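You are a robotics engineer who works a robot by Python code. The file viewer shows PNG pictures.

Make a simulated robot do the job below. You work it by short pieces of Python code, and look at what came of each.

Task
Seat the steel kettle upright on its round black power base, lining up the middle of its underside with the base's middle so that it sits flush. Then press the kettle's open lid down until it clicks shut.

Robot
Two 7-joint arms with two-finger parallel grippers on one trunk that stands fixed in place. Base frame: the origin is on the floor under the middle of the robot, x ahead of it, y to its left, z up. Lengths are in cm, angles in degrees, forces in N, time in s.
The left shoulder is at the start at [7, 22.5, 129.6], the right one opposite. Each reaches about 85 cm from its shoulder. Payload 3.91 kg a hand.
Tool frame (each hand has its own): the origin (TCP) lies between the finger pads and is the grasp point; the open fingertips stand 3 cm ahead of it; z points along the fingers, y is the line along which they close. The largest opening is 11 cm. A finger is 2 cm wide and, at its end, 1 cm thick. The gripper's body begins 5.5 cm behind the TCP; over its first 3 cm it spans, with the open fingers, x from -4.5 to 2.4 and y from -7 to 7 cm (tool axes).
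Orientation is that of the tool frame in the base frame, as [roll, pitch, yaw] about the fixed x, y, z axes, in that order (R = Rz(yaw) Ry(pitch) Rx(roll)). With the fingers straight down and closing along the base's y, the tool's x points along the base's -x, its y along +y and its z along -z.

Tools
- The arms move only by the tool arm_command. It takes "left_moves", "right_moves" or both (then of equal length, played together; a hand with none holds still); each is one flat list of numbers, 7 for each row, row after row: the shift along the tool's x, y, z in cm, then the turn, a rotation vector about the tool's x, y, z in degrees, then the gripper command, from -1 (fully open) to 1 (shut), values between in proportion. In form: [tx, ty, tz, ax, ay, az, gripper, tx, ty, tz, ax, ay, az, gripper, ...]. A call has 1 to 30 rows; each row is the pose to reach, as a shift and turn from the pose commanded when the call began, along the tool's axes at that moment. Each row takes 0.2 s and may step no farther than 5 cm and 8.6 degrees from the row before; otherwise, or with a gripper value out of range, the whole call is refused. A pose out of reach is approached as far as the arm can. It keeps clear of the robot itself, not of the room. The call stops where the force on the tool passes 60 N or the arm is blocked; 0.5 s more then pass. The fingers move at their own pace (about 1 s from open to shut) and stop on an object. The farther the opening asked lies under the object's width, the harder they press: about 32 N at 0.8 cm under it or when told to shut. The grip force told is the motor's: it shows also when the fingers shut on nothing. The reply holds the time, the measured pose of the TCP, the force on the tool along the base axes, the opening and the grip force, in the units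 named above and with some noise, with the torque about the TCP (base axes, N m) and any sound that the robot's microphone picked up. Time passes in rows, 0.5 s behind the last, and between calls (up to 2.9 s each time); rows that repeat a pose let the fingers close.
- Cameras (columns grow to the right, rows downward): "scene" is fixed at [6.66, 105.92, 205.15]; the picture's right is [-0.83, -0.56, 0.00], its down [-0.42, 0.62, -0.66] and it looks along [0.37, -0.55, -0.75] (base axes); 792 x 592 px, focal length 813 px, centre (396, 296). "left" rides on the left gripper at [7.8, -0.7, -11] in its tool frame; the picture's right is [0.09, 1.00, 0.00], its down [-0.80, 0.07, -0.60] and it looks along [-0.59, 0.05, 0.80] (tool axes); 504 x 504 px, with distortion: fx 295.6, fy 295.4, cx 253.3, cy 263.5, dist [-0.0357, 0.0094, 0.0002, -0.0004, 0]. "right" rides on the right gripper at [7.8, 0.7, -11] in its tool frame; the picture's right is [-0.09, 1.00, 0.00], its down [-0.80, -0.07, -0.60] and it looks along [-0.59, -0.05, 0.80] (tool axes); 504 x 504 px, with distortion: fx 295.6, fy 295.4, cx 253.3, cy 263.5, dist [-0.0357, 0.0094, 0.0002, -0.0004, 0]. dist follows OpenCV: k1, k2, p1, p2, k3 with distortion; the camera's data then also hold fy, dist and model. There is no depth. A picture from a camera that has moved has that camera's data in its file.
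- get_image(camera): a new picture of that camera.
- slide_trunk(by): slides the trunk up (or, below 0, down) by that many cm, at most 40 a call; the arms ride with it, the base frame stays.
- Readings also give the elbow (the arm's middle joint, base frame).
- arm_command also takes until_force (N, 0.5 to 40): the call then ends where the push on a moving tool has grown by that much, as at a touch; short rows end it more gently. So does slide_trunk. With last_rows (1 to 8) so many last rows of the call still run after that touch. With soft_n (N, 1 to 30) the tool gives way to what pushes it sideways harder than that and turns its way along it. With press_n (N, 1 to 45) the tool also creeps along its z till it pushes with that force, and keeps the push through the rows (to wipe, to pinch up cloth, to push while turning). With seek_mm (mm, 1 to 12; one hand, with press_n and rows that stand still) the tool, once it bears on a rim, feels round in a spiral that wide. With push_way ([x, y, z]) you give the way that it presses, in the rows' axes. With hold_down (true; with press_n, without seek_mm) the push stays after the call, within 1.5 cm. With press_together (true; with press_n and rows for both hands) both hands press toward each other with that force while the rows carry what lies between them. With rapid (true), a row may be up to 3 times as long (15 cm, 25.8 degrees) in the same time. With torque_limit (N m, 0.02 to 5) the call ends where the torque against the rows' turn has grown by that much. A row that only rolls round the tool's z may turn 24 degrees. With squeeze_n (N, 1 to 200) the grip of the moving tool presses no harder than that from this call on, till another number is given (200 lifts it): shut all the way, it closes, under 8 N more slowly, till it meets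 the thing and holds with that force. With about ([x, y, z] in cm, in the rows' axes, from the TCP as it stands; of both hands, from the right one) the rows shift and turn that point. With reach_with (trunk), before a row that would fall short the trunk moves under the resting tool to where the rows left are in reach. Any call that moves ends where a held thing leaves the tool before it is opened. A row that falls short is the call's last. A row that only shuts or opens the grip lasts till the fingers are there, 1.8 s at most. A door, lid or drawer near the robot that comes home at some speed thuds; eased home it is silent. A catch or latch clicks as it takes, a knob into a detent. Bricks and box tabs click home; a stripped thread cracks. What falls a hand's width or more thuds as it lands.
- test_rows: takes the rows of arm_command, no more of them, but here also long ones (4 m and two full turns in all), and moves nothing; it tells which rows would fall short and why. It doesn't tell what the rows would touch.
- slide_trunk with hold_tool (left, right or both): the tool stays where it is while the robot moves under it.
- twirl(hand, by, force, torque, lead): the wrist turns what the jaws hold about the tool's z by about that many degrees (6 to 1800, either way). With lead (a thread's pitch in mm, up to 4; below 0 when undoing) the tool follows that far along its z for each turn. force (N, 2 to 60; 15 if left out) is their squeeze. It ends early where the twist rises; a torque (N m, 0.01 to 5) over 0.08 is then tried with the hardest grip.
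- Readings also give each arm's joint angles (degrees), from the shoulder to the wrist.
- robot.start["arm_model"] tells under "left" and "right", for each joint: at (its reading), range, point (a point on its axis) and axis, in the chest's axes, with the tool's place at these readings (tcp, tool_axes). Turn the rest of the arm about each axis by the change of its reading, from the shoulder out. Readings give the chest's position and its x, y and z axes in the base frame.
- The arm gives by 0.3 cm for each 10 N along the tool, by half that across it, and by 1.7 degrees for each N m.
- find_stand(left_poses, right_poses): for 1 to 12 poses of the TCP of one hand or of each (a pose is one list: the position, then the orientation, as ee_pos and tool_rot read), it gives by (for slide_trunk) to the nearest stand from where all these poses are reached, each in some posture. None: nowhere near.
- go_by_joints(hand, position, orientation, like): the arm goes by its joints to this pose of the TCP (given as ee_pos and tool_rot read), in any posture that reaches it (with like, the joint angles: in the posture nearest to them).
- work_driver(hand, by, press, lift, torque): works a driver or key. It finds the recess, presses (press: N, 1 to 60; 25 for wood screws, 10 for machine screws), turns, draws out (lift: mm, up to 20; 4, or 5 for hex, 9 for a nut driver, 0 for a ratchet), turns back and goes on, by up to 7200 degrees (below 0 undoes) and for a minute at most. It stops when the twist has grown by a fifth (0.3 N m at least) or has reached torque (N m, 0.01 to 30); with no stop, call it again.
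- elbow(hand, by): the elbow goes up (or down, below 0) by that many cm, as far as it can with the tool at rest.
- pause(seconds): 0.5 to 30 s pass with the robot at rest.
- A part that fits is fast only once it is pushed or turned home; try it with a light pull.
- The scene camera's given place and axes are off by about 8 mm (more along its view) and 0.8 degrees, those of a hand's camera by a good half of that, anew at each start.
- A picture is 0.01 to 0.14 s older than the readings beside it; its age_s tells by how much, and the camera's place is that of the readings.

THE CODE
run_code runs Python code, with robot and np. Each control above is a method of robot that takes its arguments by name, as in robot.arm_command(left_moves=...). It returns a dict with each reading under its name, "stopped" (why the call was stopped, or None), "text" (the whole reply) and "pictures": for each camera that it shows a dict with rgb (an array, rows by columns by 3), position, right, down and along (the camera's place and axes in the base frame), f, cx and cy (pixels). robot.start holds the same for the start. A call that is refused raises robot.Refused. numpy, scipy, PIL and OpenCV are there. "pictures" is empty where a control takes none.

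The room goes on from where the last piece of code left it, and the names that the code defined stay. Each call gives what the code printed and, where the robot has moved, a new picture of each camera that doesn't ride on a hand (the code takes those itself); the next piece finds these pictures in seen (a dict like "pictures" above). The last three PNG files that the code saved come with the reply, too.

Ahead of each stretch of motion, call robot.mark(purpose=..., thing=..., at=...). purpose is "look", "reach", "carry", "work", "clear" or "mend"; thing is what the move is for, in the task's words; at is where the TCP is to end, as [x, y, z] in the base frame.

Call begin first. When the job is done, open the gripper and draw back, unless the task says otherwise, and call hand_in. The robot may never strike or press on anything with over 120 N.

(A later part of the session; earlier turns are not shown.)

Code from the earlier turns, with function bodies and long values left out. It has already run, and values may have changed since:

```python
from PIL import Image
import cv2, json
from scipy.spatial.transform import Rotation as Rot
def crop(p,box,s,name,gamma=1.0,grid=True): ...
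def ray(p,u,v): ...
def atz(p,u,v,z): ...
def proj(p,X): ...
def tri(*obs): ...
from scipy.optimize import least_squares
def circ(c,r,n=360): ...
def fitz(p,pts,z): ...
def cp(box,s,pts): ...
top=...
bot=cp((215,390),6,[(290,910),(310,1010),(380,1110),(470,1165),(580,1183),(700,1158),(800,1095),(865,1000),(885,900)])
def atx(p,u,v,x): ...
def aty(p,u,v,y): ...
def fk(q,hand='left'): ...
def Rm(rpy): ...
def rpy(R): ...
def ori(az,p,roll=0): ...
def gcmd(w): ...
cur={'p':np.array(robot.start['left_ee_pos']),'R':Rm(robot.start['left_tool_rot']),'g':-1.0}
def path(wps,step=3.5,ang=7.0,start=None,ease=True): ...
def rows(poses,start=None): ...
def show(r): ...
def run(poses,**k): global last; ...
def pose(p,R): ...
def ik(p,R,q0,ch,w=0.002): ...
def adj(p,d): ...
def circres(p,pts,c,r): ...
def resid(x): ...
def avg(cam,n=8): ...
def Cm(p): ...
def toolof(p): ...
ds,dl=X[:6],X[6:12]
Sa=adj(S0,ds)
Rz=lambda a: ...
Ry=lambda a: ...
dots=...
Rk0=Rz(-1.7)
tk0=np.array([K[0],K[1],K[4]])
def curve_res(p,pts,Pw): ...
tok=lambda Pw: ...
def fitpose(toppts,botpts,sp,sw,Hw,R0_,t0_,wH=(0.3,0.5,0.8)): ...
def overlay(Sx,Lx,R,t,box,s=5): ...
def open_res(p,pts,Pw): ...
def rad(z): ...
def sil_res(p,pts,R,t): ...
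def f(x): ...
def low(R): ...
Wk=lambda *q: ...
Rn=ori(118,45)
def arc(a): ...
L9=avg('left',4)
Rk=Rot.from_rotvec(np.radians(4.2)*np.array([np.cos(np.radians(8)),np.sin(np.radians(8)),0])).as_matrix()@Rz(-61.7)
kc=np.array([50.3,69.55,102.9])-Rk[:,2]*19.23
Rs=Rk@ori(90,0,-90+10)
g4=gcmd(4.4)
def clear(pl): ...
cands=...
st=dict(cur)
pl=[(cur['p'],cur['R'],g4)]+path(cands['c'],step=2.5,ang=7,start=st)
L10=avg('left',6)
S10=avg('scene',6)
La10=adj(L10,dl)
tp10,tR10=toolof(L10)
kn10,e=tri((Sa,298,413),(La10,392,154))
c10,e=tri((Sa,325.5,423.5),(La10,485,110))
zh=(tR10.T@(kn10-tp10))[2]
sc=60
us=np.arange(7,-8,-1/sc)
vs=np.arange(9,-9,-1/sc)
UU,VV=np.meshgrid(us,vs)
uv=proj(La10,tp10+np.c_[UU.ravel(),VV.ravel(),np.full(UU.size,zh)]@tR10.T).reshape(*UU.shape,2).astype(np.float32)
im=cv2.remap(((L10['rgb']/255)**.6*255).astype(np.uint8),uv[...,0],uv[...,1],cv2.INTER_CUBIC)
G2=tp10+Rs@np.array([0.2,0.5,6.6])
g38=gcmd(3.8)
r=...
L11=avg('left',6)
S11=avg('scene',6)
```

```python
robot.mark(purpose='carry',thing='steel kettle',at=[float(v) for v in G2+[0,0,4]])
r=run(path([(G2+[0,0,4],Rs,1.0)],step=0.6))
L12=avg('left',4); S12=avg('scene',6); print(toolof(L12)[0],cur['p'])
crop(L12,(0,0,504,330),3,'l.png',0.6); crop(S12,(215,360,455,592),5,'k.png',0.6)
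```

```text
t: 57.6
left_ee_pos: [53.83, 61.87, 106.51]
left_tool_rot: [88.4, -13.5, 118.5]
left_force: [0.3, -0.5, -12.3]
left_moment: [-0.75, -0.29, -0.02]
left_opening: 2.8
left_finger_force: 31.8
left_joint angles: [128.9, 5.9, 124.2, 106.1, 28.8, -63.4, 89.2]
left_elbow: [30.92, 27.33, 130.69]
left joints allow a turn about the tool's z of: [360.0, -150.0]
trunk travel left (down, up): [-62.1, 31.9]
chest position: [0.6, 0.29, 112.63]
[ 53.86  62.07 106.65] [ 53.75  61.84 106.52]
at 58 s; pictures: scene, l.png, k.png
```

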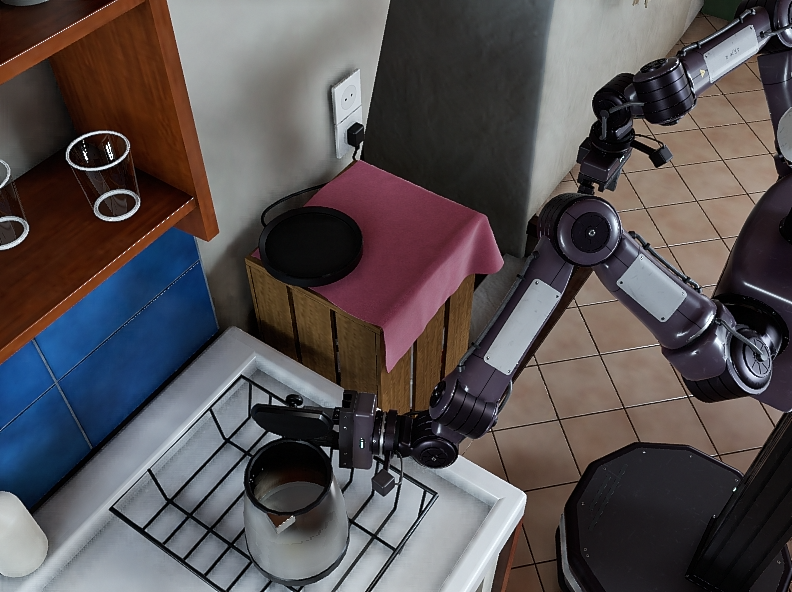

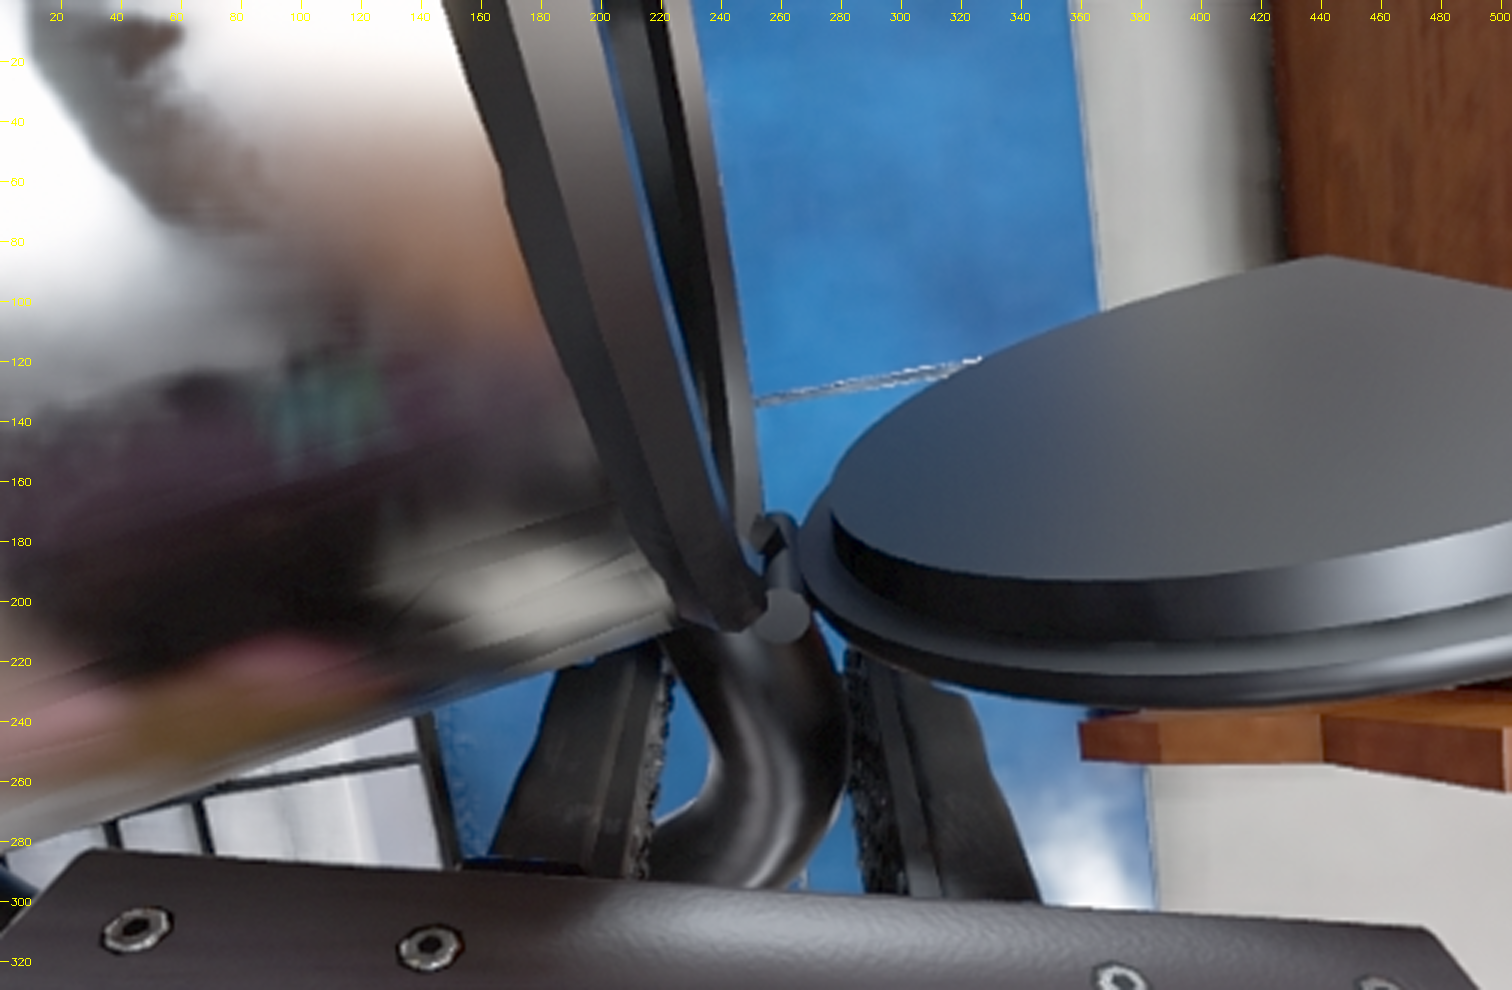

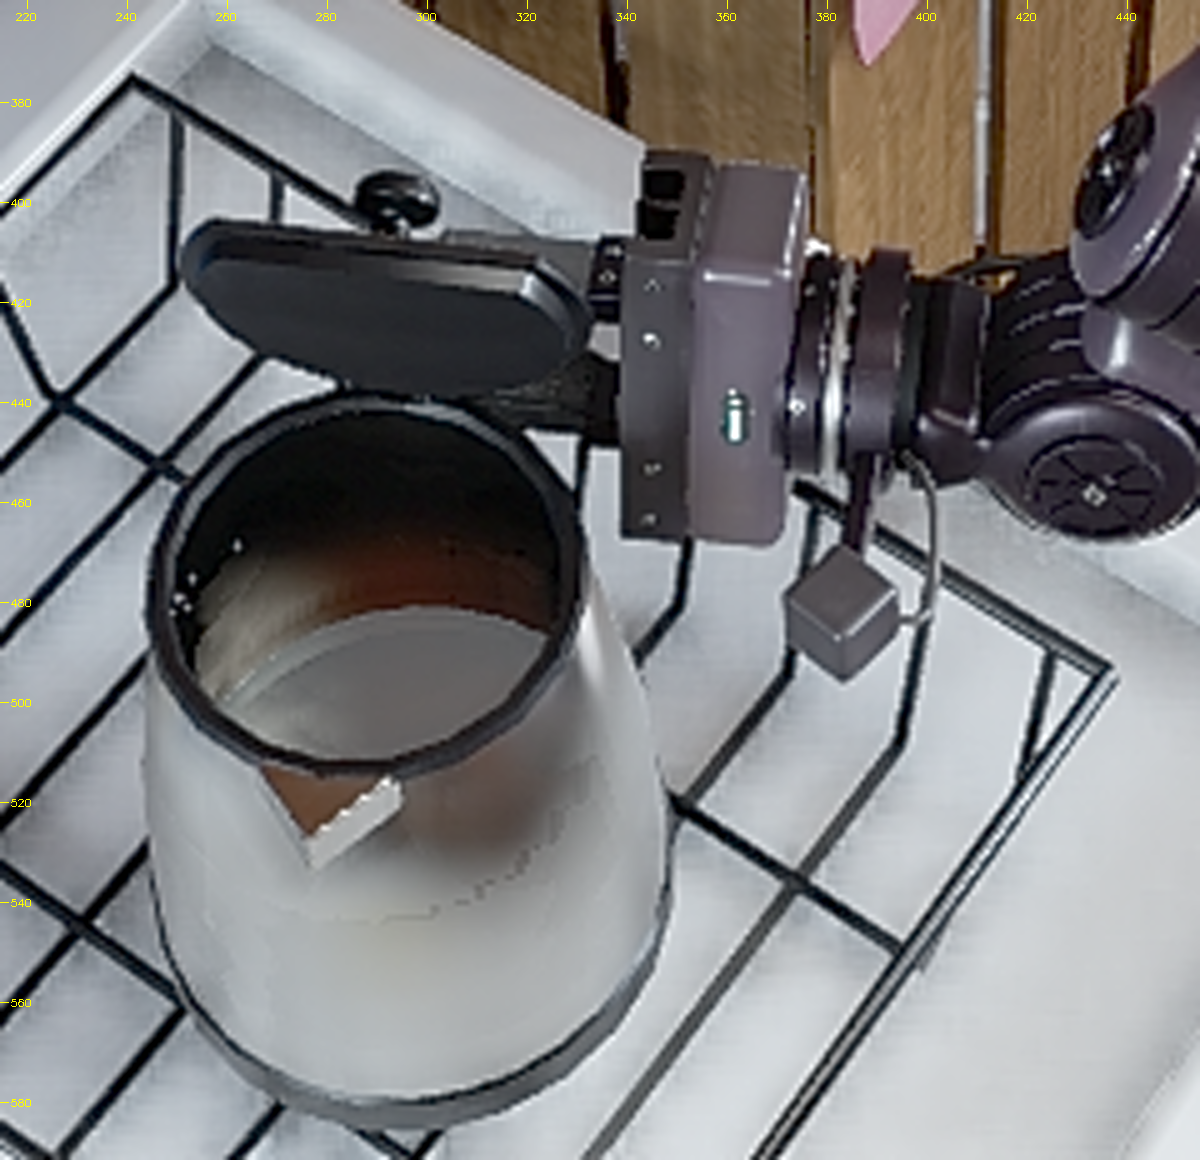

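```python
print('shelf',tri((Sa,208,240.5),(La10,376,217)),tri((Sa,219,232),(La10,377,228.5)))
tp12,tR12=toolof(L12)
top12=cp((215,360),5,[(147,600),(160,675),(205,730),(270,768),(350,780),(440,765),(515,720),(568,650),(583,560),(565,490),(520,435),(300,402),(215,450),(160,525)])
bot12=cp((215,360),5,[(152,900),(180,1000),(240,1075),(320,1118),(400,1130),(490,1117),(580,1065),(645,985),(672,900)])
cTop=circ((0,0,18.9),6.02,720); cBot=circ((0,0,0.2),7.85,720)
def fit2(toppts,botpts,sp,tp,tR,gk,R0_,t0_,w=(0.2,0.3,0.2)):
    def f(x):
        R=Rot.from_rotvec(x[3:]).as_matrix()@R0_; t=t0_+x[:3]; W=lambda M:M@R.T+t
        return np.r_[curve_res(Sa,toppts,W(cTop)),curve_res(Sa,botpts,W(cBot)),proj(Sa,W(np.array([[-7.7,0,19.0]])))[0]-sp,(R.T@(tp-t)-gk)/w]
    s=least_squares(f,np.zeros(6)); R=Rot.from_rotvec(s.x[3:]).as_matrix()@R0_; t=t0_+s.x[:3]
    print('t',t,'axis',R[:,2].round(3),'rpy',rpy(R),'res',s.fun.round(1)); return R,t
gk2=np.array([7.95,-0.45,19.1])
print('reference (upright at start)'); _=fit2(top,bot,(344.5,510.5),tk0+Rk0@gk2,None,gk2,Rk0,tk0)
Rk12,tk12=fit2(top12,bot12,(276.3,528),tp12,tR12,gk2,Rz(-62),kc+[0,0,4])
print('tcp in kettle',Rk12.T@(tp12-tk12)); print(Rk12.T@tR12)
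Sb=avg('scene',16); crop(Sb,(240,190,380,300),9,'b.png',0.42)
```

```text
shelf (array([ 79.13,  54.52, 119.77]), [3.59, 3.59]) (array([ 79.01,  52.6 , 119.87]), [3.85, 3.85])
reference (upright at start)
t [49.95 67.38 83.96] axis [0.   0.02 1.  ] rpy [-1.05  0.14 -1.57] res [-0.3 -0.6 -0.2  1.   0.7 -0.2 -0.3 -0.4 -0.5  0.5  0.8 -0.9 -0.8  0.
  0.4  0.2  0.1 -0.3 -0.8 -0.4  0.7 -0.6 -0.2 -0.4 -0.5 -0.2]
t [50.88 69.62 87.59] axis [-0.02 -0.01  1.  ] rpy [  1.16   0.25 -61.9 ] res [ 0.6 -0.1  0.3  0.3  0.5  0.  -0.   0.   0.7  0.4  0.2  0.1 -0.2 -0.
 -1.4  0.1  0.4  0.3  0.2 -0.4 -0.3 -0.4 -0.5 -0.  -0.8  0.2 -0.3  0. ]
tcp in kettle [ 7.99 -0.54 19.11]
[[-0.97  0.23 -0.  ]
 [-0.   -0.    1.  ]
 [ 0.23  0.97  0.01]]
at 58 s; pictures: b.png
```

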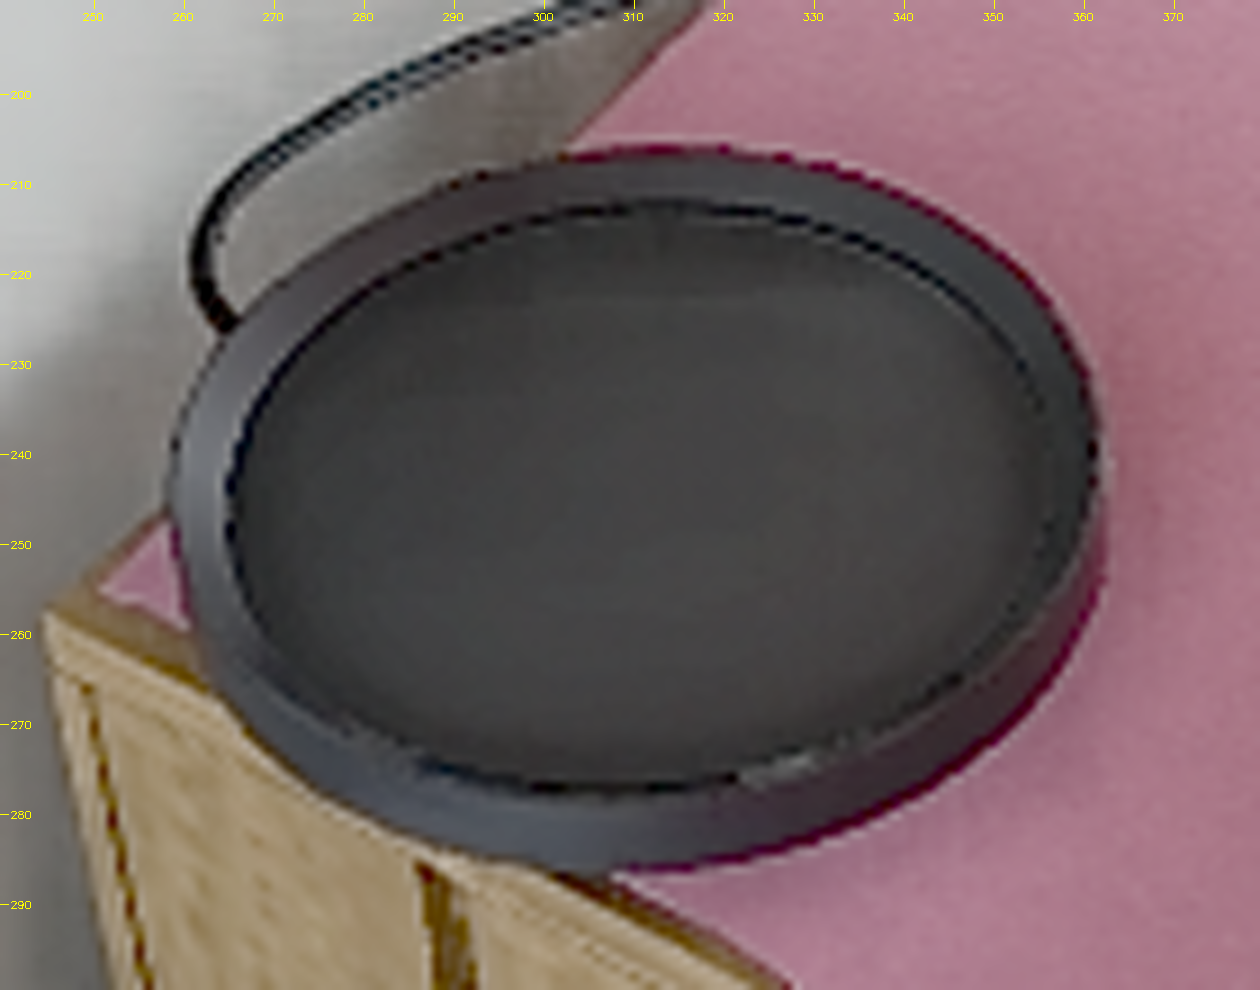

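```python
La12=adj(L12,dl)
print('shelf front',tri((Sa,208,240.5),(La12,501,243)),tri((Sa,219,232),(La12,501,264)))
for uv in [(360,253),(387,254),(441,254)]: print(aty(La12,*uv,55))
ring=cp((240,190),9,[(168,500),(190,400),(260,305),(380,220),(520,166),(670,145),(820,162),(950,215),(1050,310),(1098,440),(1075,550),(1020,630),(950,685),(780,765),(610,792),(450,772),(330,720)])
flo=cp((240,190),9,[(230,500),(250,410),(330,315),(450,243),(580,210),(670,204),(800,220),(920,270),(1000,340)])
foot=cp((240,190),9,[(1105,560),(1065,660),(980,750),(860,825),(720,866),(620,876),(400,845),(280,770),(205,670)])
for z in (99.2,99.5): print('foot',z,fitz(Sa,foot,z))
for z in (101.3,101.7,102.1): print('ring',z,fitz(Sa,ring,z))
def fitz0(p,pts,z,x0):
    Q=np.array([atz(p,u,v,z) for u,v in pts])[:,:2]
    s=least_squares(lambda a:np.linalg.norm(Q-a[:2],axis=1)-a[2],x0); return s.x,np.abs(s.fun).max()
for z in (100.7,101.1,101.5): print('floor',z,fitz0(Sa,flo,z,[79,28,8]))
print('crate corners',atz(Sa,244.5,257.5,99.3),atz(Sa,357,160,99.3),atz(Sa,382,327,99.3))
```

```text
shelf front (array([ 70.92,  57.32, 130.28]), [0.14, 0.14]) (array([ 70.88,  55.22, 130.19]), [0.11, 0.11])
[ 92.04  55.   122.38]
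[ 87.45  55.   125.18]
[ 81.73  55.   130.28]
foot 99.2 (array([79.75, 27.96,  9.47]), np.float64(0.12803848774839643))
foot 99.5 (array([79.54, 28.18,  9.44]), np.float64(0.127679251236124))
ring 101.3 (array([79.79, 27.81,  9.3 ]), np.float64(0.19119615070329665))
ring 101.7 (array([79.51, 28.11,  9.26]), np.float64(0.1904665722927099))
ring 102.1 (array([79.24, 28.41,  9.23]), np.float64(0.18973699366924102))
floor 100.7 (array([79.76, 27.97,  8.31]), np.float64(0.06346922068340888))
floor 101.1 (array([79.49, 28.26,  8.27]), np.float64(0.06322840833111165))
floor 101.5 (array([79.21, 28.56,  8.24]), np.float64(0.06298759724655945))
crate corners [88.37 36.59 99.3 ] [87.65  2.6  99.3 ] [58.21 35.98 99.3 ]
at 58 s; pictures: none, as the robot has not moved
```

```python
Bc=np.array([79.55,28.15,101.0])
off=tp12-tk12   # TCP from the kettle's foot centre
def hand(kp,yaw): return (np.array(kp,float)+Rz(yaw)@off,Rz(yaw)@Rs,1.0)
YAW=-63
cur['p']=(tp12+np.array(last['left_ee_pos']))/2
robot.mark(purpose='carry',thing='steel kettle',at=[float(v) for v in hand(Bc+[0,0,2.5],YAW)[0]])
r=robot.slide_trunk(by=12); show(r); cur['p']=cur['p']+[0,0,12]
pl=path([hand((54,59,106),-10),hand((67,38,107),-38),hand(Bc+[-1,0.6,5],-60),hand(Bc+[0,0,2.5],YAW)],step=2.1,ang=3.2)
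t=robot.test_rows(left_moves=rows(pl))['text']; print(len(pl),t)
if 'every row' in t and len(pl)<=30 and r['left_opening']<3.0 and r['left_force'][2]<-10:
    r=run(pl)
L13=avg('left',4); S13=avg('scene',10); print(toolof(L13)[0],cur['p'])
crop(L13,(0,0,504,330),3,'l.png',0.6); crop(S13,(215,90,415,300),5,'k.png',0.5)
```

```text
t: 59.6
left_ee_pos: [53.83, 61.96, 118.59]
left_tool_rot: [88.9, -13.6, 118.6]
left_force: [-0.6, -0.1, -12.1]
left_moment: [-0.79, -0.28, 0.07]
left_opening: 2.8
left_finger_force: 32.0
left_joint angles: [130.1, 6.6, 124.7, 106.4, 29.6, -62.7, 87.1]
left_elbow: [30.48, 27.66, 143.01]
trunk travel left (down, up): [-74.1, 19.9]
chest position: [0.61, 0.5, 124.68]
28 every row is in reach
t: 65.8
left_ee_pos: [74.38, 22.06, 122.91]
left_tool_rot: [88.9, -13.4, 55.8]
left_force: [-0.7, 0.4, -12.1]
left_moment: [-0.59, 0.5, -0.02]
left_opening: 2.78
left_finger_force: 31.7
left_joint angles: [119.4, -9.9, 133.8, 72.6, 70.7, -52.4, 69.1]
left_elbow: [33.59, 18.75, 138.02]
left joints allow a turn about the tool's z of: [60.0, -110.0]
trunk travel left (down, up): [-74.1, 19.9]
chest position: [0.74, 0.14, 124.68]
[ 74.36  22.17 122.83] [ 74.17  22.06 122.56]
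at 66 s; pictures: scene, l.png, k.png
```

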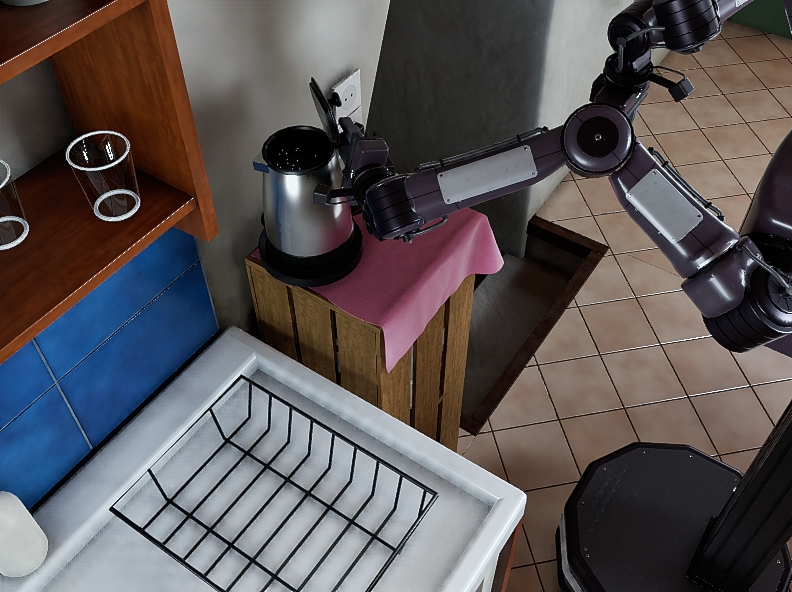

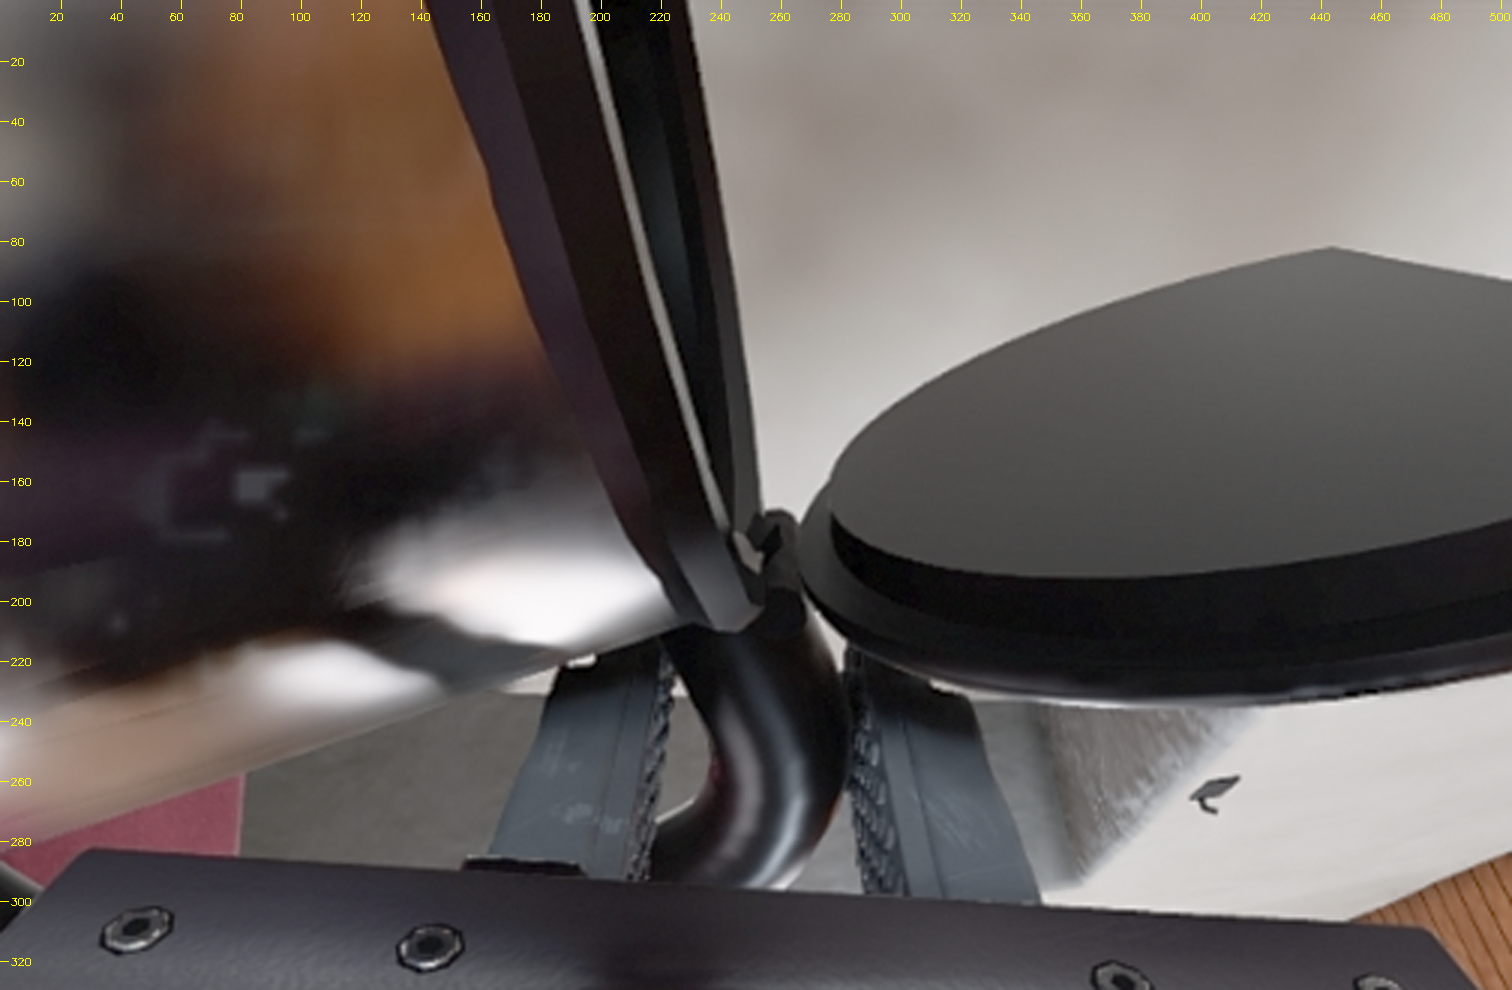

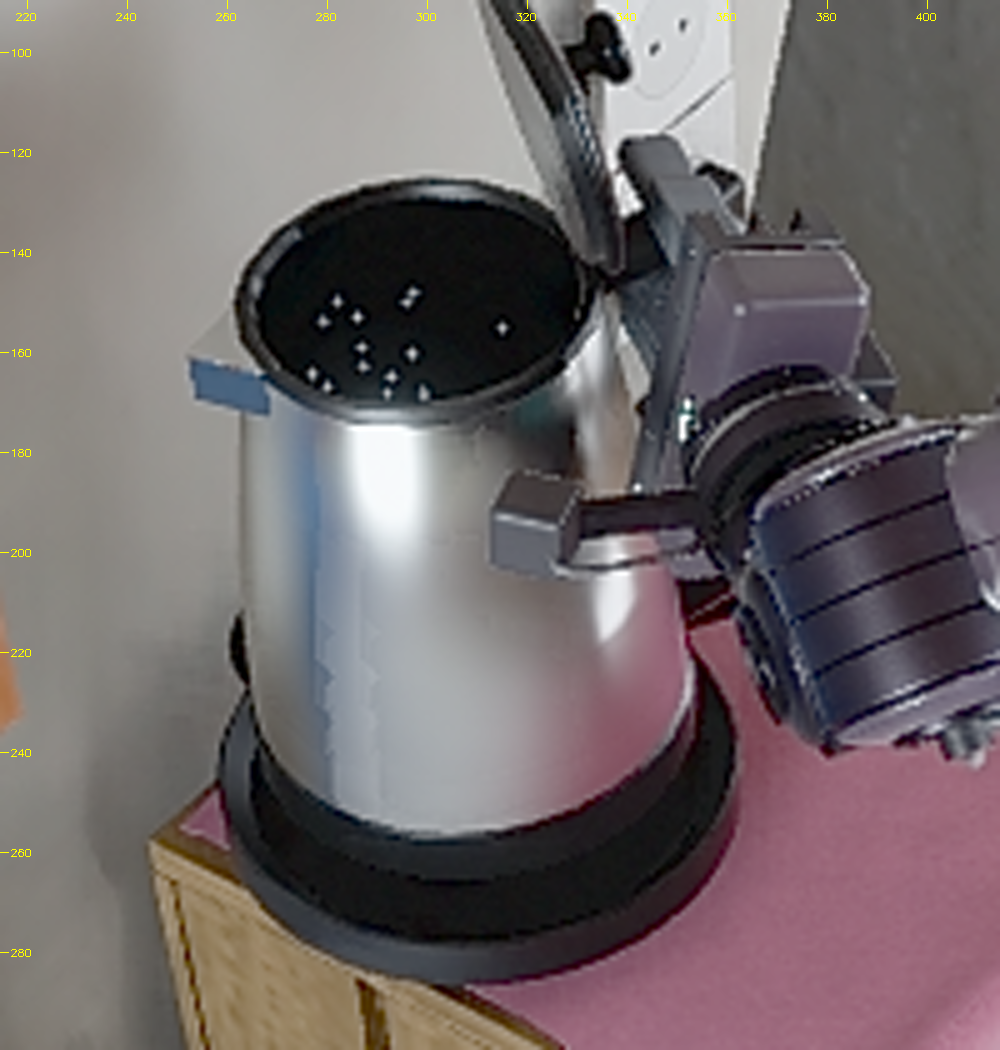

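```python
tp13,tR13=toolof(L13)
top13=cp((215,90),5,[(234,310),(250,360),(310,412),(390,425),(470,415),(540,385),(590,325),(535,200),(480,182),(430,177),(350,190),(285,222),(245,265)])
bot13=cp((215,90),5,[(262,765),(290,820),(340,857),(400,878),(460,882),(530,872),(600,845),(660,795),(695,735)])
Rk13,tk13=fit2(top13,bot13,(252.7,160.7),tp13,tR13,gk2,Rz(-125),Bc+[0,0,2.7])
print('foot at its known height',fitz(Sa,bot13,tp13[2]-19.1+0.2))
box=(245,195,375,295); c=crop(S13,box,10,'k.png',0.4)
dots(c,Sa,circ((*Bc[:2],tp13[2]-19.1+0.2),7.85,48),box,10); dots(c,Sa,circ((*Bc[:2],101.65),9.27,48),box,10,(0,255,0)); Image.fromarray(c).save('k.png')
print('finger tip',proj(Sa,[tp13+tR13@t for t in [(1,2.4,2.92),(-1,2.4,2.92),(1,1.4,2.92)]]),'seen about (340,118),(349,116.5),(338,123)')
crop(S13,(300,70,400,170),10,'g.png',0.5)
```

```text
t [ 79.    28.69 104.01] axis [0.02 0.   1.  ] rpy [  -0.78   -0.59 -123.82] res [ 0.2  0.4 -1.4 -1.1 -0.7 -0.2  1.3 -1.1 -1.7 -2.1 -2.  -1.6 -0.9  0.6
 -0.4 -1.  -1.4 -1.2 -1.  -0.8 -0.2 -0.7 -0.5  0.2  1.2 -0.1 -1.8]
foot at its known height (array([79.02, 28.69,  7.8 ]), np.float64(0.13797679841300603))
finger tip [[338.08 117.18]
 [349.4  116.85]
 [337.03 122.31]] seen about (340,118),(349,116.5),(338,123)
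at 66 s; pictures: k.png, g.png
```

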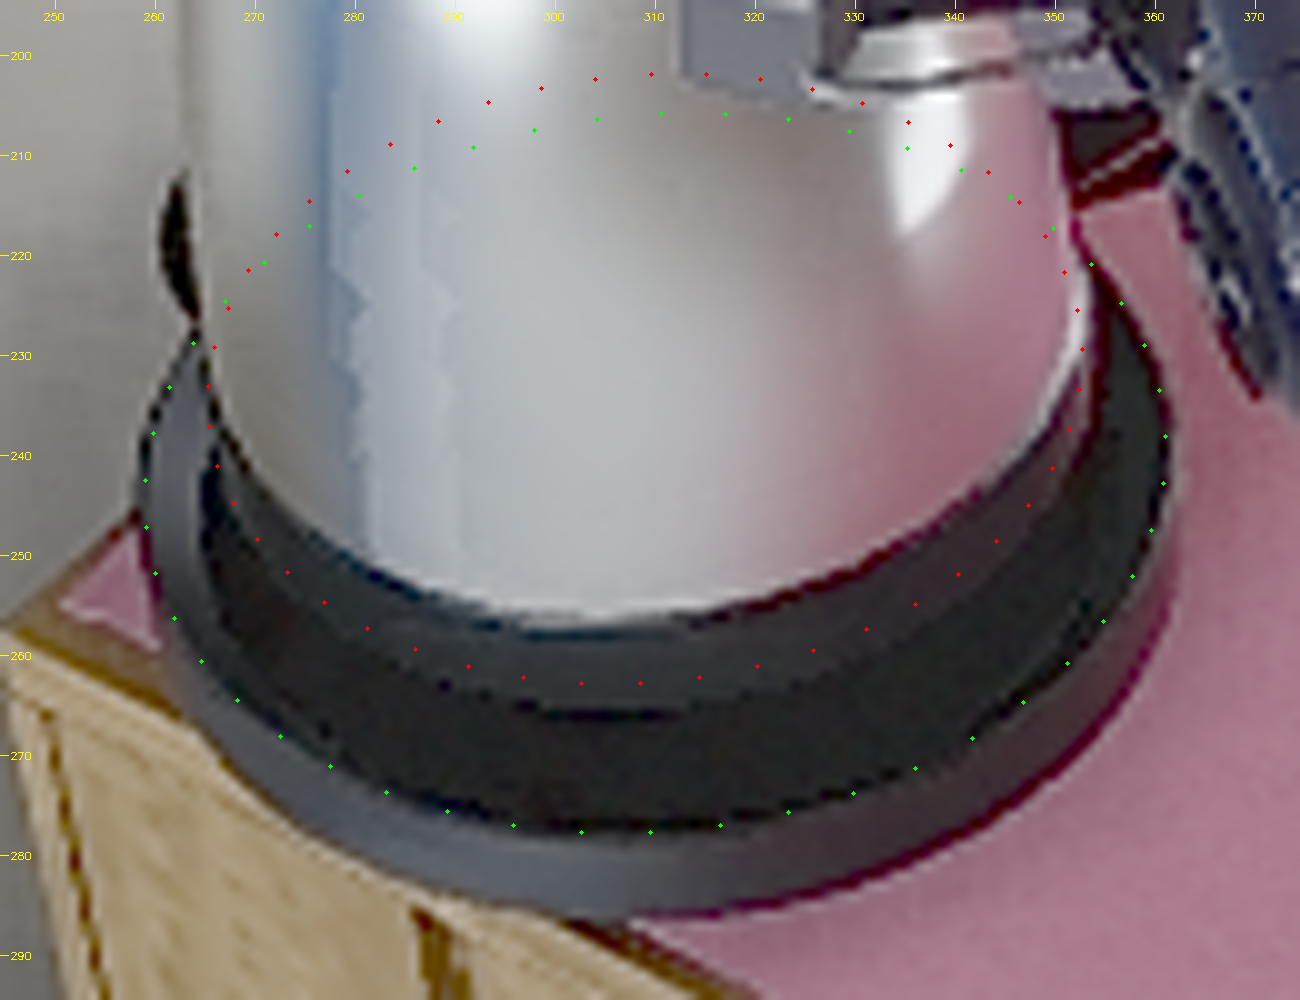

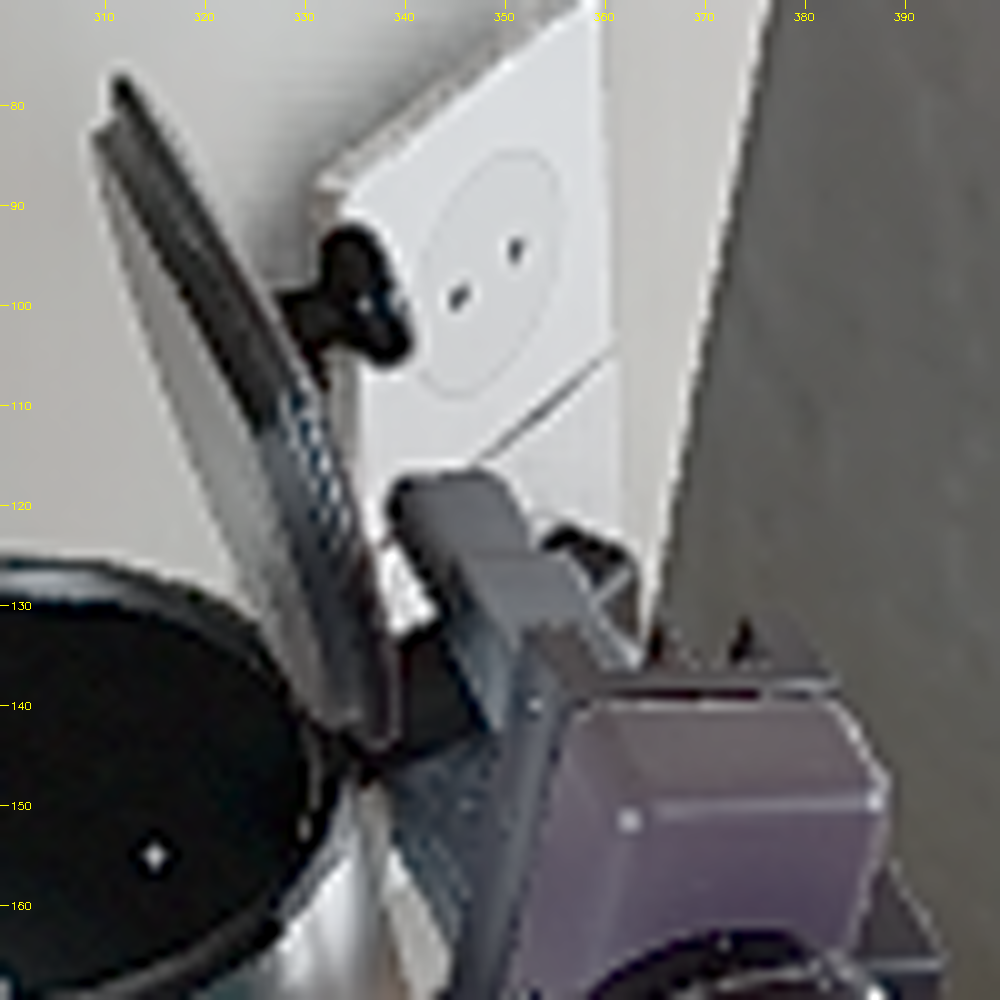

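```python
cur['p']=tp13.copy(); d=np.array([0.5,-0.52,0])
pl=[(tp13+d*a+[0,0,-z],cur['R'],1.0) for a,z in [(0.3,0.2),(0.7,0.55),(1,1.0),(1,1.4),(1,1.75),(1,2.05),(1,2.3),(1,2.5),(1,2.7),(1,2.9),(1,3.1),(1,3.3),(1,3.5),(1,3.7),(1,3.9)]]
robot.mark(purpose='carry',thing='steel kettle',at=[float(v) for v in tp13+d+[0,0,-2.8]])
r=run(pl,until_force=9)
L14=avg('left',4); S14=avg('scene',12); tp14,tR14=toolof(L14); print(tp14,tp14[2]-19.1)
box=(245,195,375,295); c=crop(S14,box,10,'k.png',0.4)
dots(c,Sa,circ((*Bc[:2],101.2),7.85,48),box,10); dots(c,Sa,circ((*Bc[:2],101.65),9.27,48),box,10,(0,255,0)); Image.fromarray(c).save('k.png')
crop(L14,(0,0,504,330),3,'l.png',0.6)
```

```text
t: 67.8
left_ee_pos: [74.67, 21.32, 121.27]
left_tool_rot: [88.0, -14.3, 55.9]
left_force: [-1.4, -0.9, -7.5]
left_moment: [-0.55, 0.36, -0.04]
left_opening: 2.8
left_finger_force: 32.1
left_joint angles: [117.5, -9.8, 135.1, 71.7, 69.4, -53.9, 67.7]
left_elbow: [34.15, 18.93, 137.23]
left joints allow a turn about the tool's z of: [50.0, -110.0]
trunk travel left (down, up): [-74.1, 19.9]
chest position: [0.79, 0.21, 124.48]
stopped in row 7 (left hand): the force on the tool changed by as much as was asked; the commanded pose now lies on the row's line, as far along as the tool got
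[ 74.63  21.47 121.36] 102.26124818632323
at 68 s; pictures: scene, k.png, l.png
```

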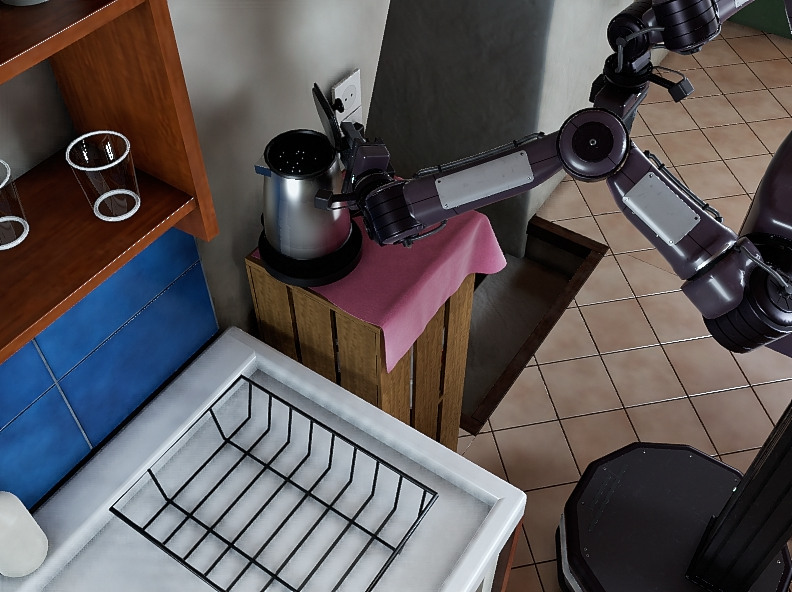

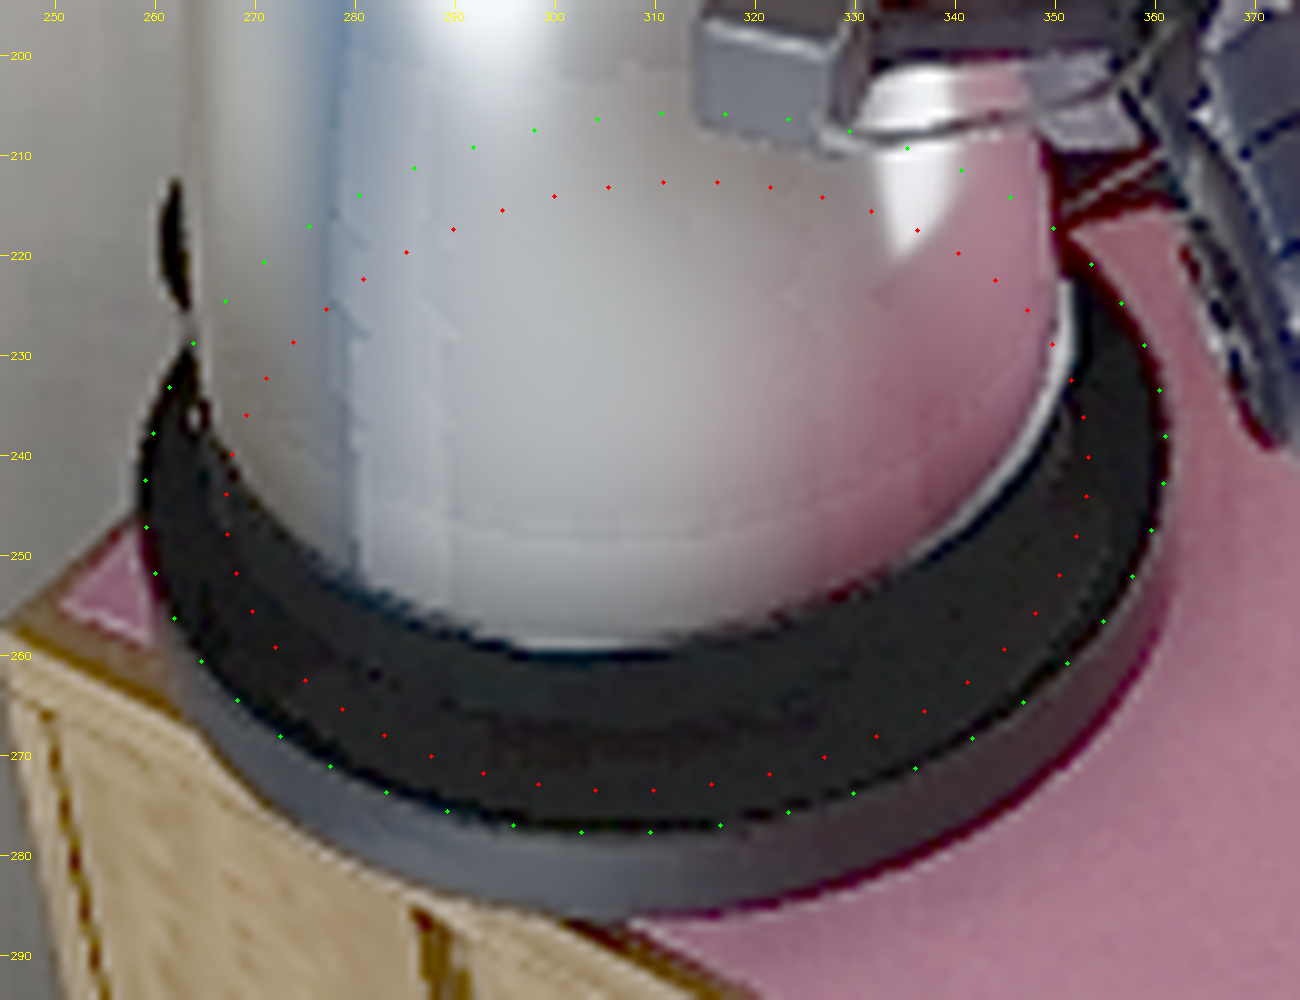

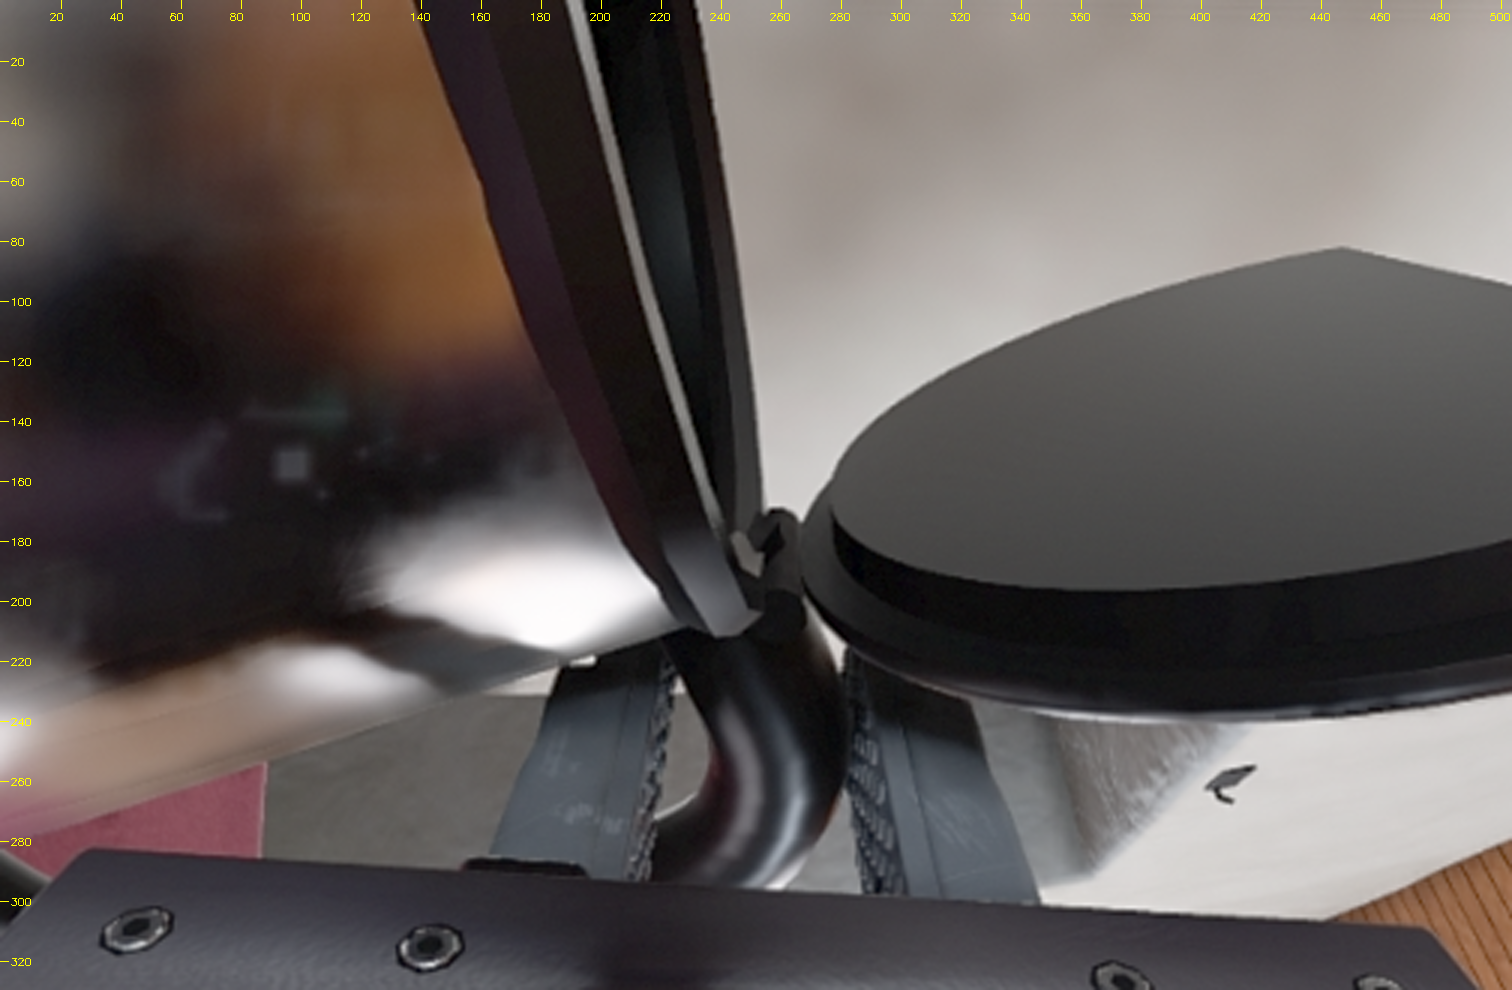

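```python
r=robot.pause(seconds=0.6); show(r)
L14=avg('left',6); S14=avg('scene',16); tp14,tR14=toolof(L14); print(tp14)
def plane_hit(pa,a,b,pb,uv):
    o,d1=ray(pa,*a);_,d2=ray(pa,*b); n=np.cross(d1,d2); o2,d=ray(pb,*uv); return o2+d*((o-o2)@n)/(d@n)
def pink(a): return a[...,0]-a[...,1]
pk=pink(Sb['rgb']); E=[]
for u in range(370,480,4):
    v0=int(160+(u-357)*56/129); col=pk[v0-7:v0+8,u]; E.append((u,v0+7.5-np.clip((col-col[:2].mean())/(col[-2:].mean()-col[:2].mean()),0,1).sum()))
E=np.array(E); cf=np.polyfit(E[:,0],E[:,1],1); a,b=(370,np.polyval(cf,370)),(480,np.polyval(cf,480)); print(a,b)
for Lx in (L13,L14):
    pk=pink(Lx['rgb'])
    for v in (262,278):
        row=pk[v,72:98]; u=71.5+np.clip((row-row[-2:].mean())/(row[:3].mean()-row[-2:].mean()),0,1).sum(); print(u,v,plane_hit(Sa,a,b,adj(Lx,dl),(u,v)))
R14=avg('right',6)
A=crop(Sb,(235,150,515,380),3,'t.png',0.5); B_=crop(S14,(235,150,515,380),3,'t.png',0.5); Image.fromarray(np.hstack([A,B_])).save('t.png')
crop(R14,(200,130,504,320),4,'r.png',0.7)
c=S14['rgb'][205:295,245:375].mean(2); c=np.clip(c/30,0,1)**.7*255; crop(np.dstack([np.pad(c,((205,0),(245,0)))]*3),(245,205,375,295),10,'k.png')
for bx in [(240,245,300,330),(360,300,470,420),(60,120,150,230),(255,255,370,295)]:
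    print(bx,cv2.phaseCorrelate(Sb['rgb'][bx[1]:bx[3],bx[0]:bx[2]].mean(2),S14['rgb'][bx[1]:bx[3],bx[0]:bx[2]].mean(2)))
```

```text
t: 68.4
left_ee_pos: [74.65, 21.33, 121.26]
left_tool_rot: [88.2, -14.3, 55.8]
left_force: [-0.5, -1.3, -5.4]
left_mean force: [-0.61, -1.36, -6.53]
left_moment: [-0.52, 0.3, -0.06]
left_opening: 2.8
left_finger_force: 32.4
left_joint angles: [117.4, -9.7, 134.9, 71.5, 69.7, -53.9, 67.7]
left_elbow: [34.15, 18.93, 137.23]
trunk travel left (down, up): [-74.1, 19.9]
chest position: [0.77, 0.17, 124.49]
[ 74.74  21.46 121.35]
(370, np.float64(164.17542754787559)) (480, np.float64(212.86827093895627))
80.63169073916737 262 [ 82.9    3.72 100.86]
79.08319870759289 278 [ 80.89   3.74 100.88]
88.11056105610561 262 [ 83.     4.09 101.24]
86.94893617021276 278 [ 81.09   4.06 101.21]
(240, 245, 300, 330) ((0.07148483324386845, 0.2180169529748497), 0.6119986714163608)
(360, 300, 470, 420) ((0.17601329742524285, 0.11659581214586723), 0.3544083262784035)
(60, 120, 150, 230) ((0.0012608105387528212, 0.0002564747599720363), 1.0005836133812605)
(255, 255, 370, 295) ((-0.09370366689159937, 0.11228535682087681), 0.9110097568916653)
at 68 s; pictures: scene, t.png, r.png, k.png
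```

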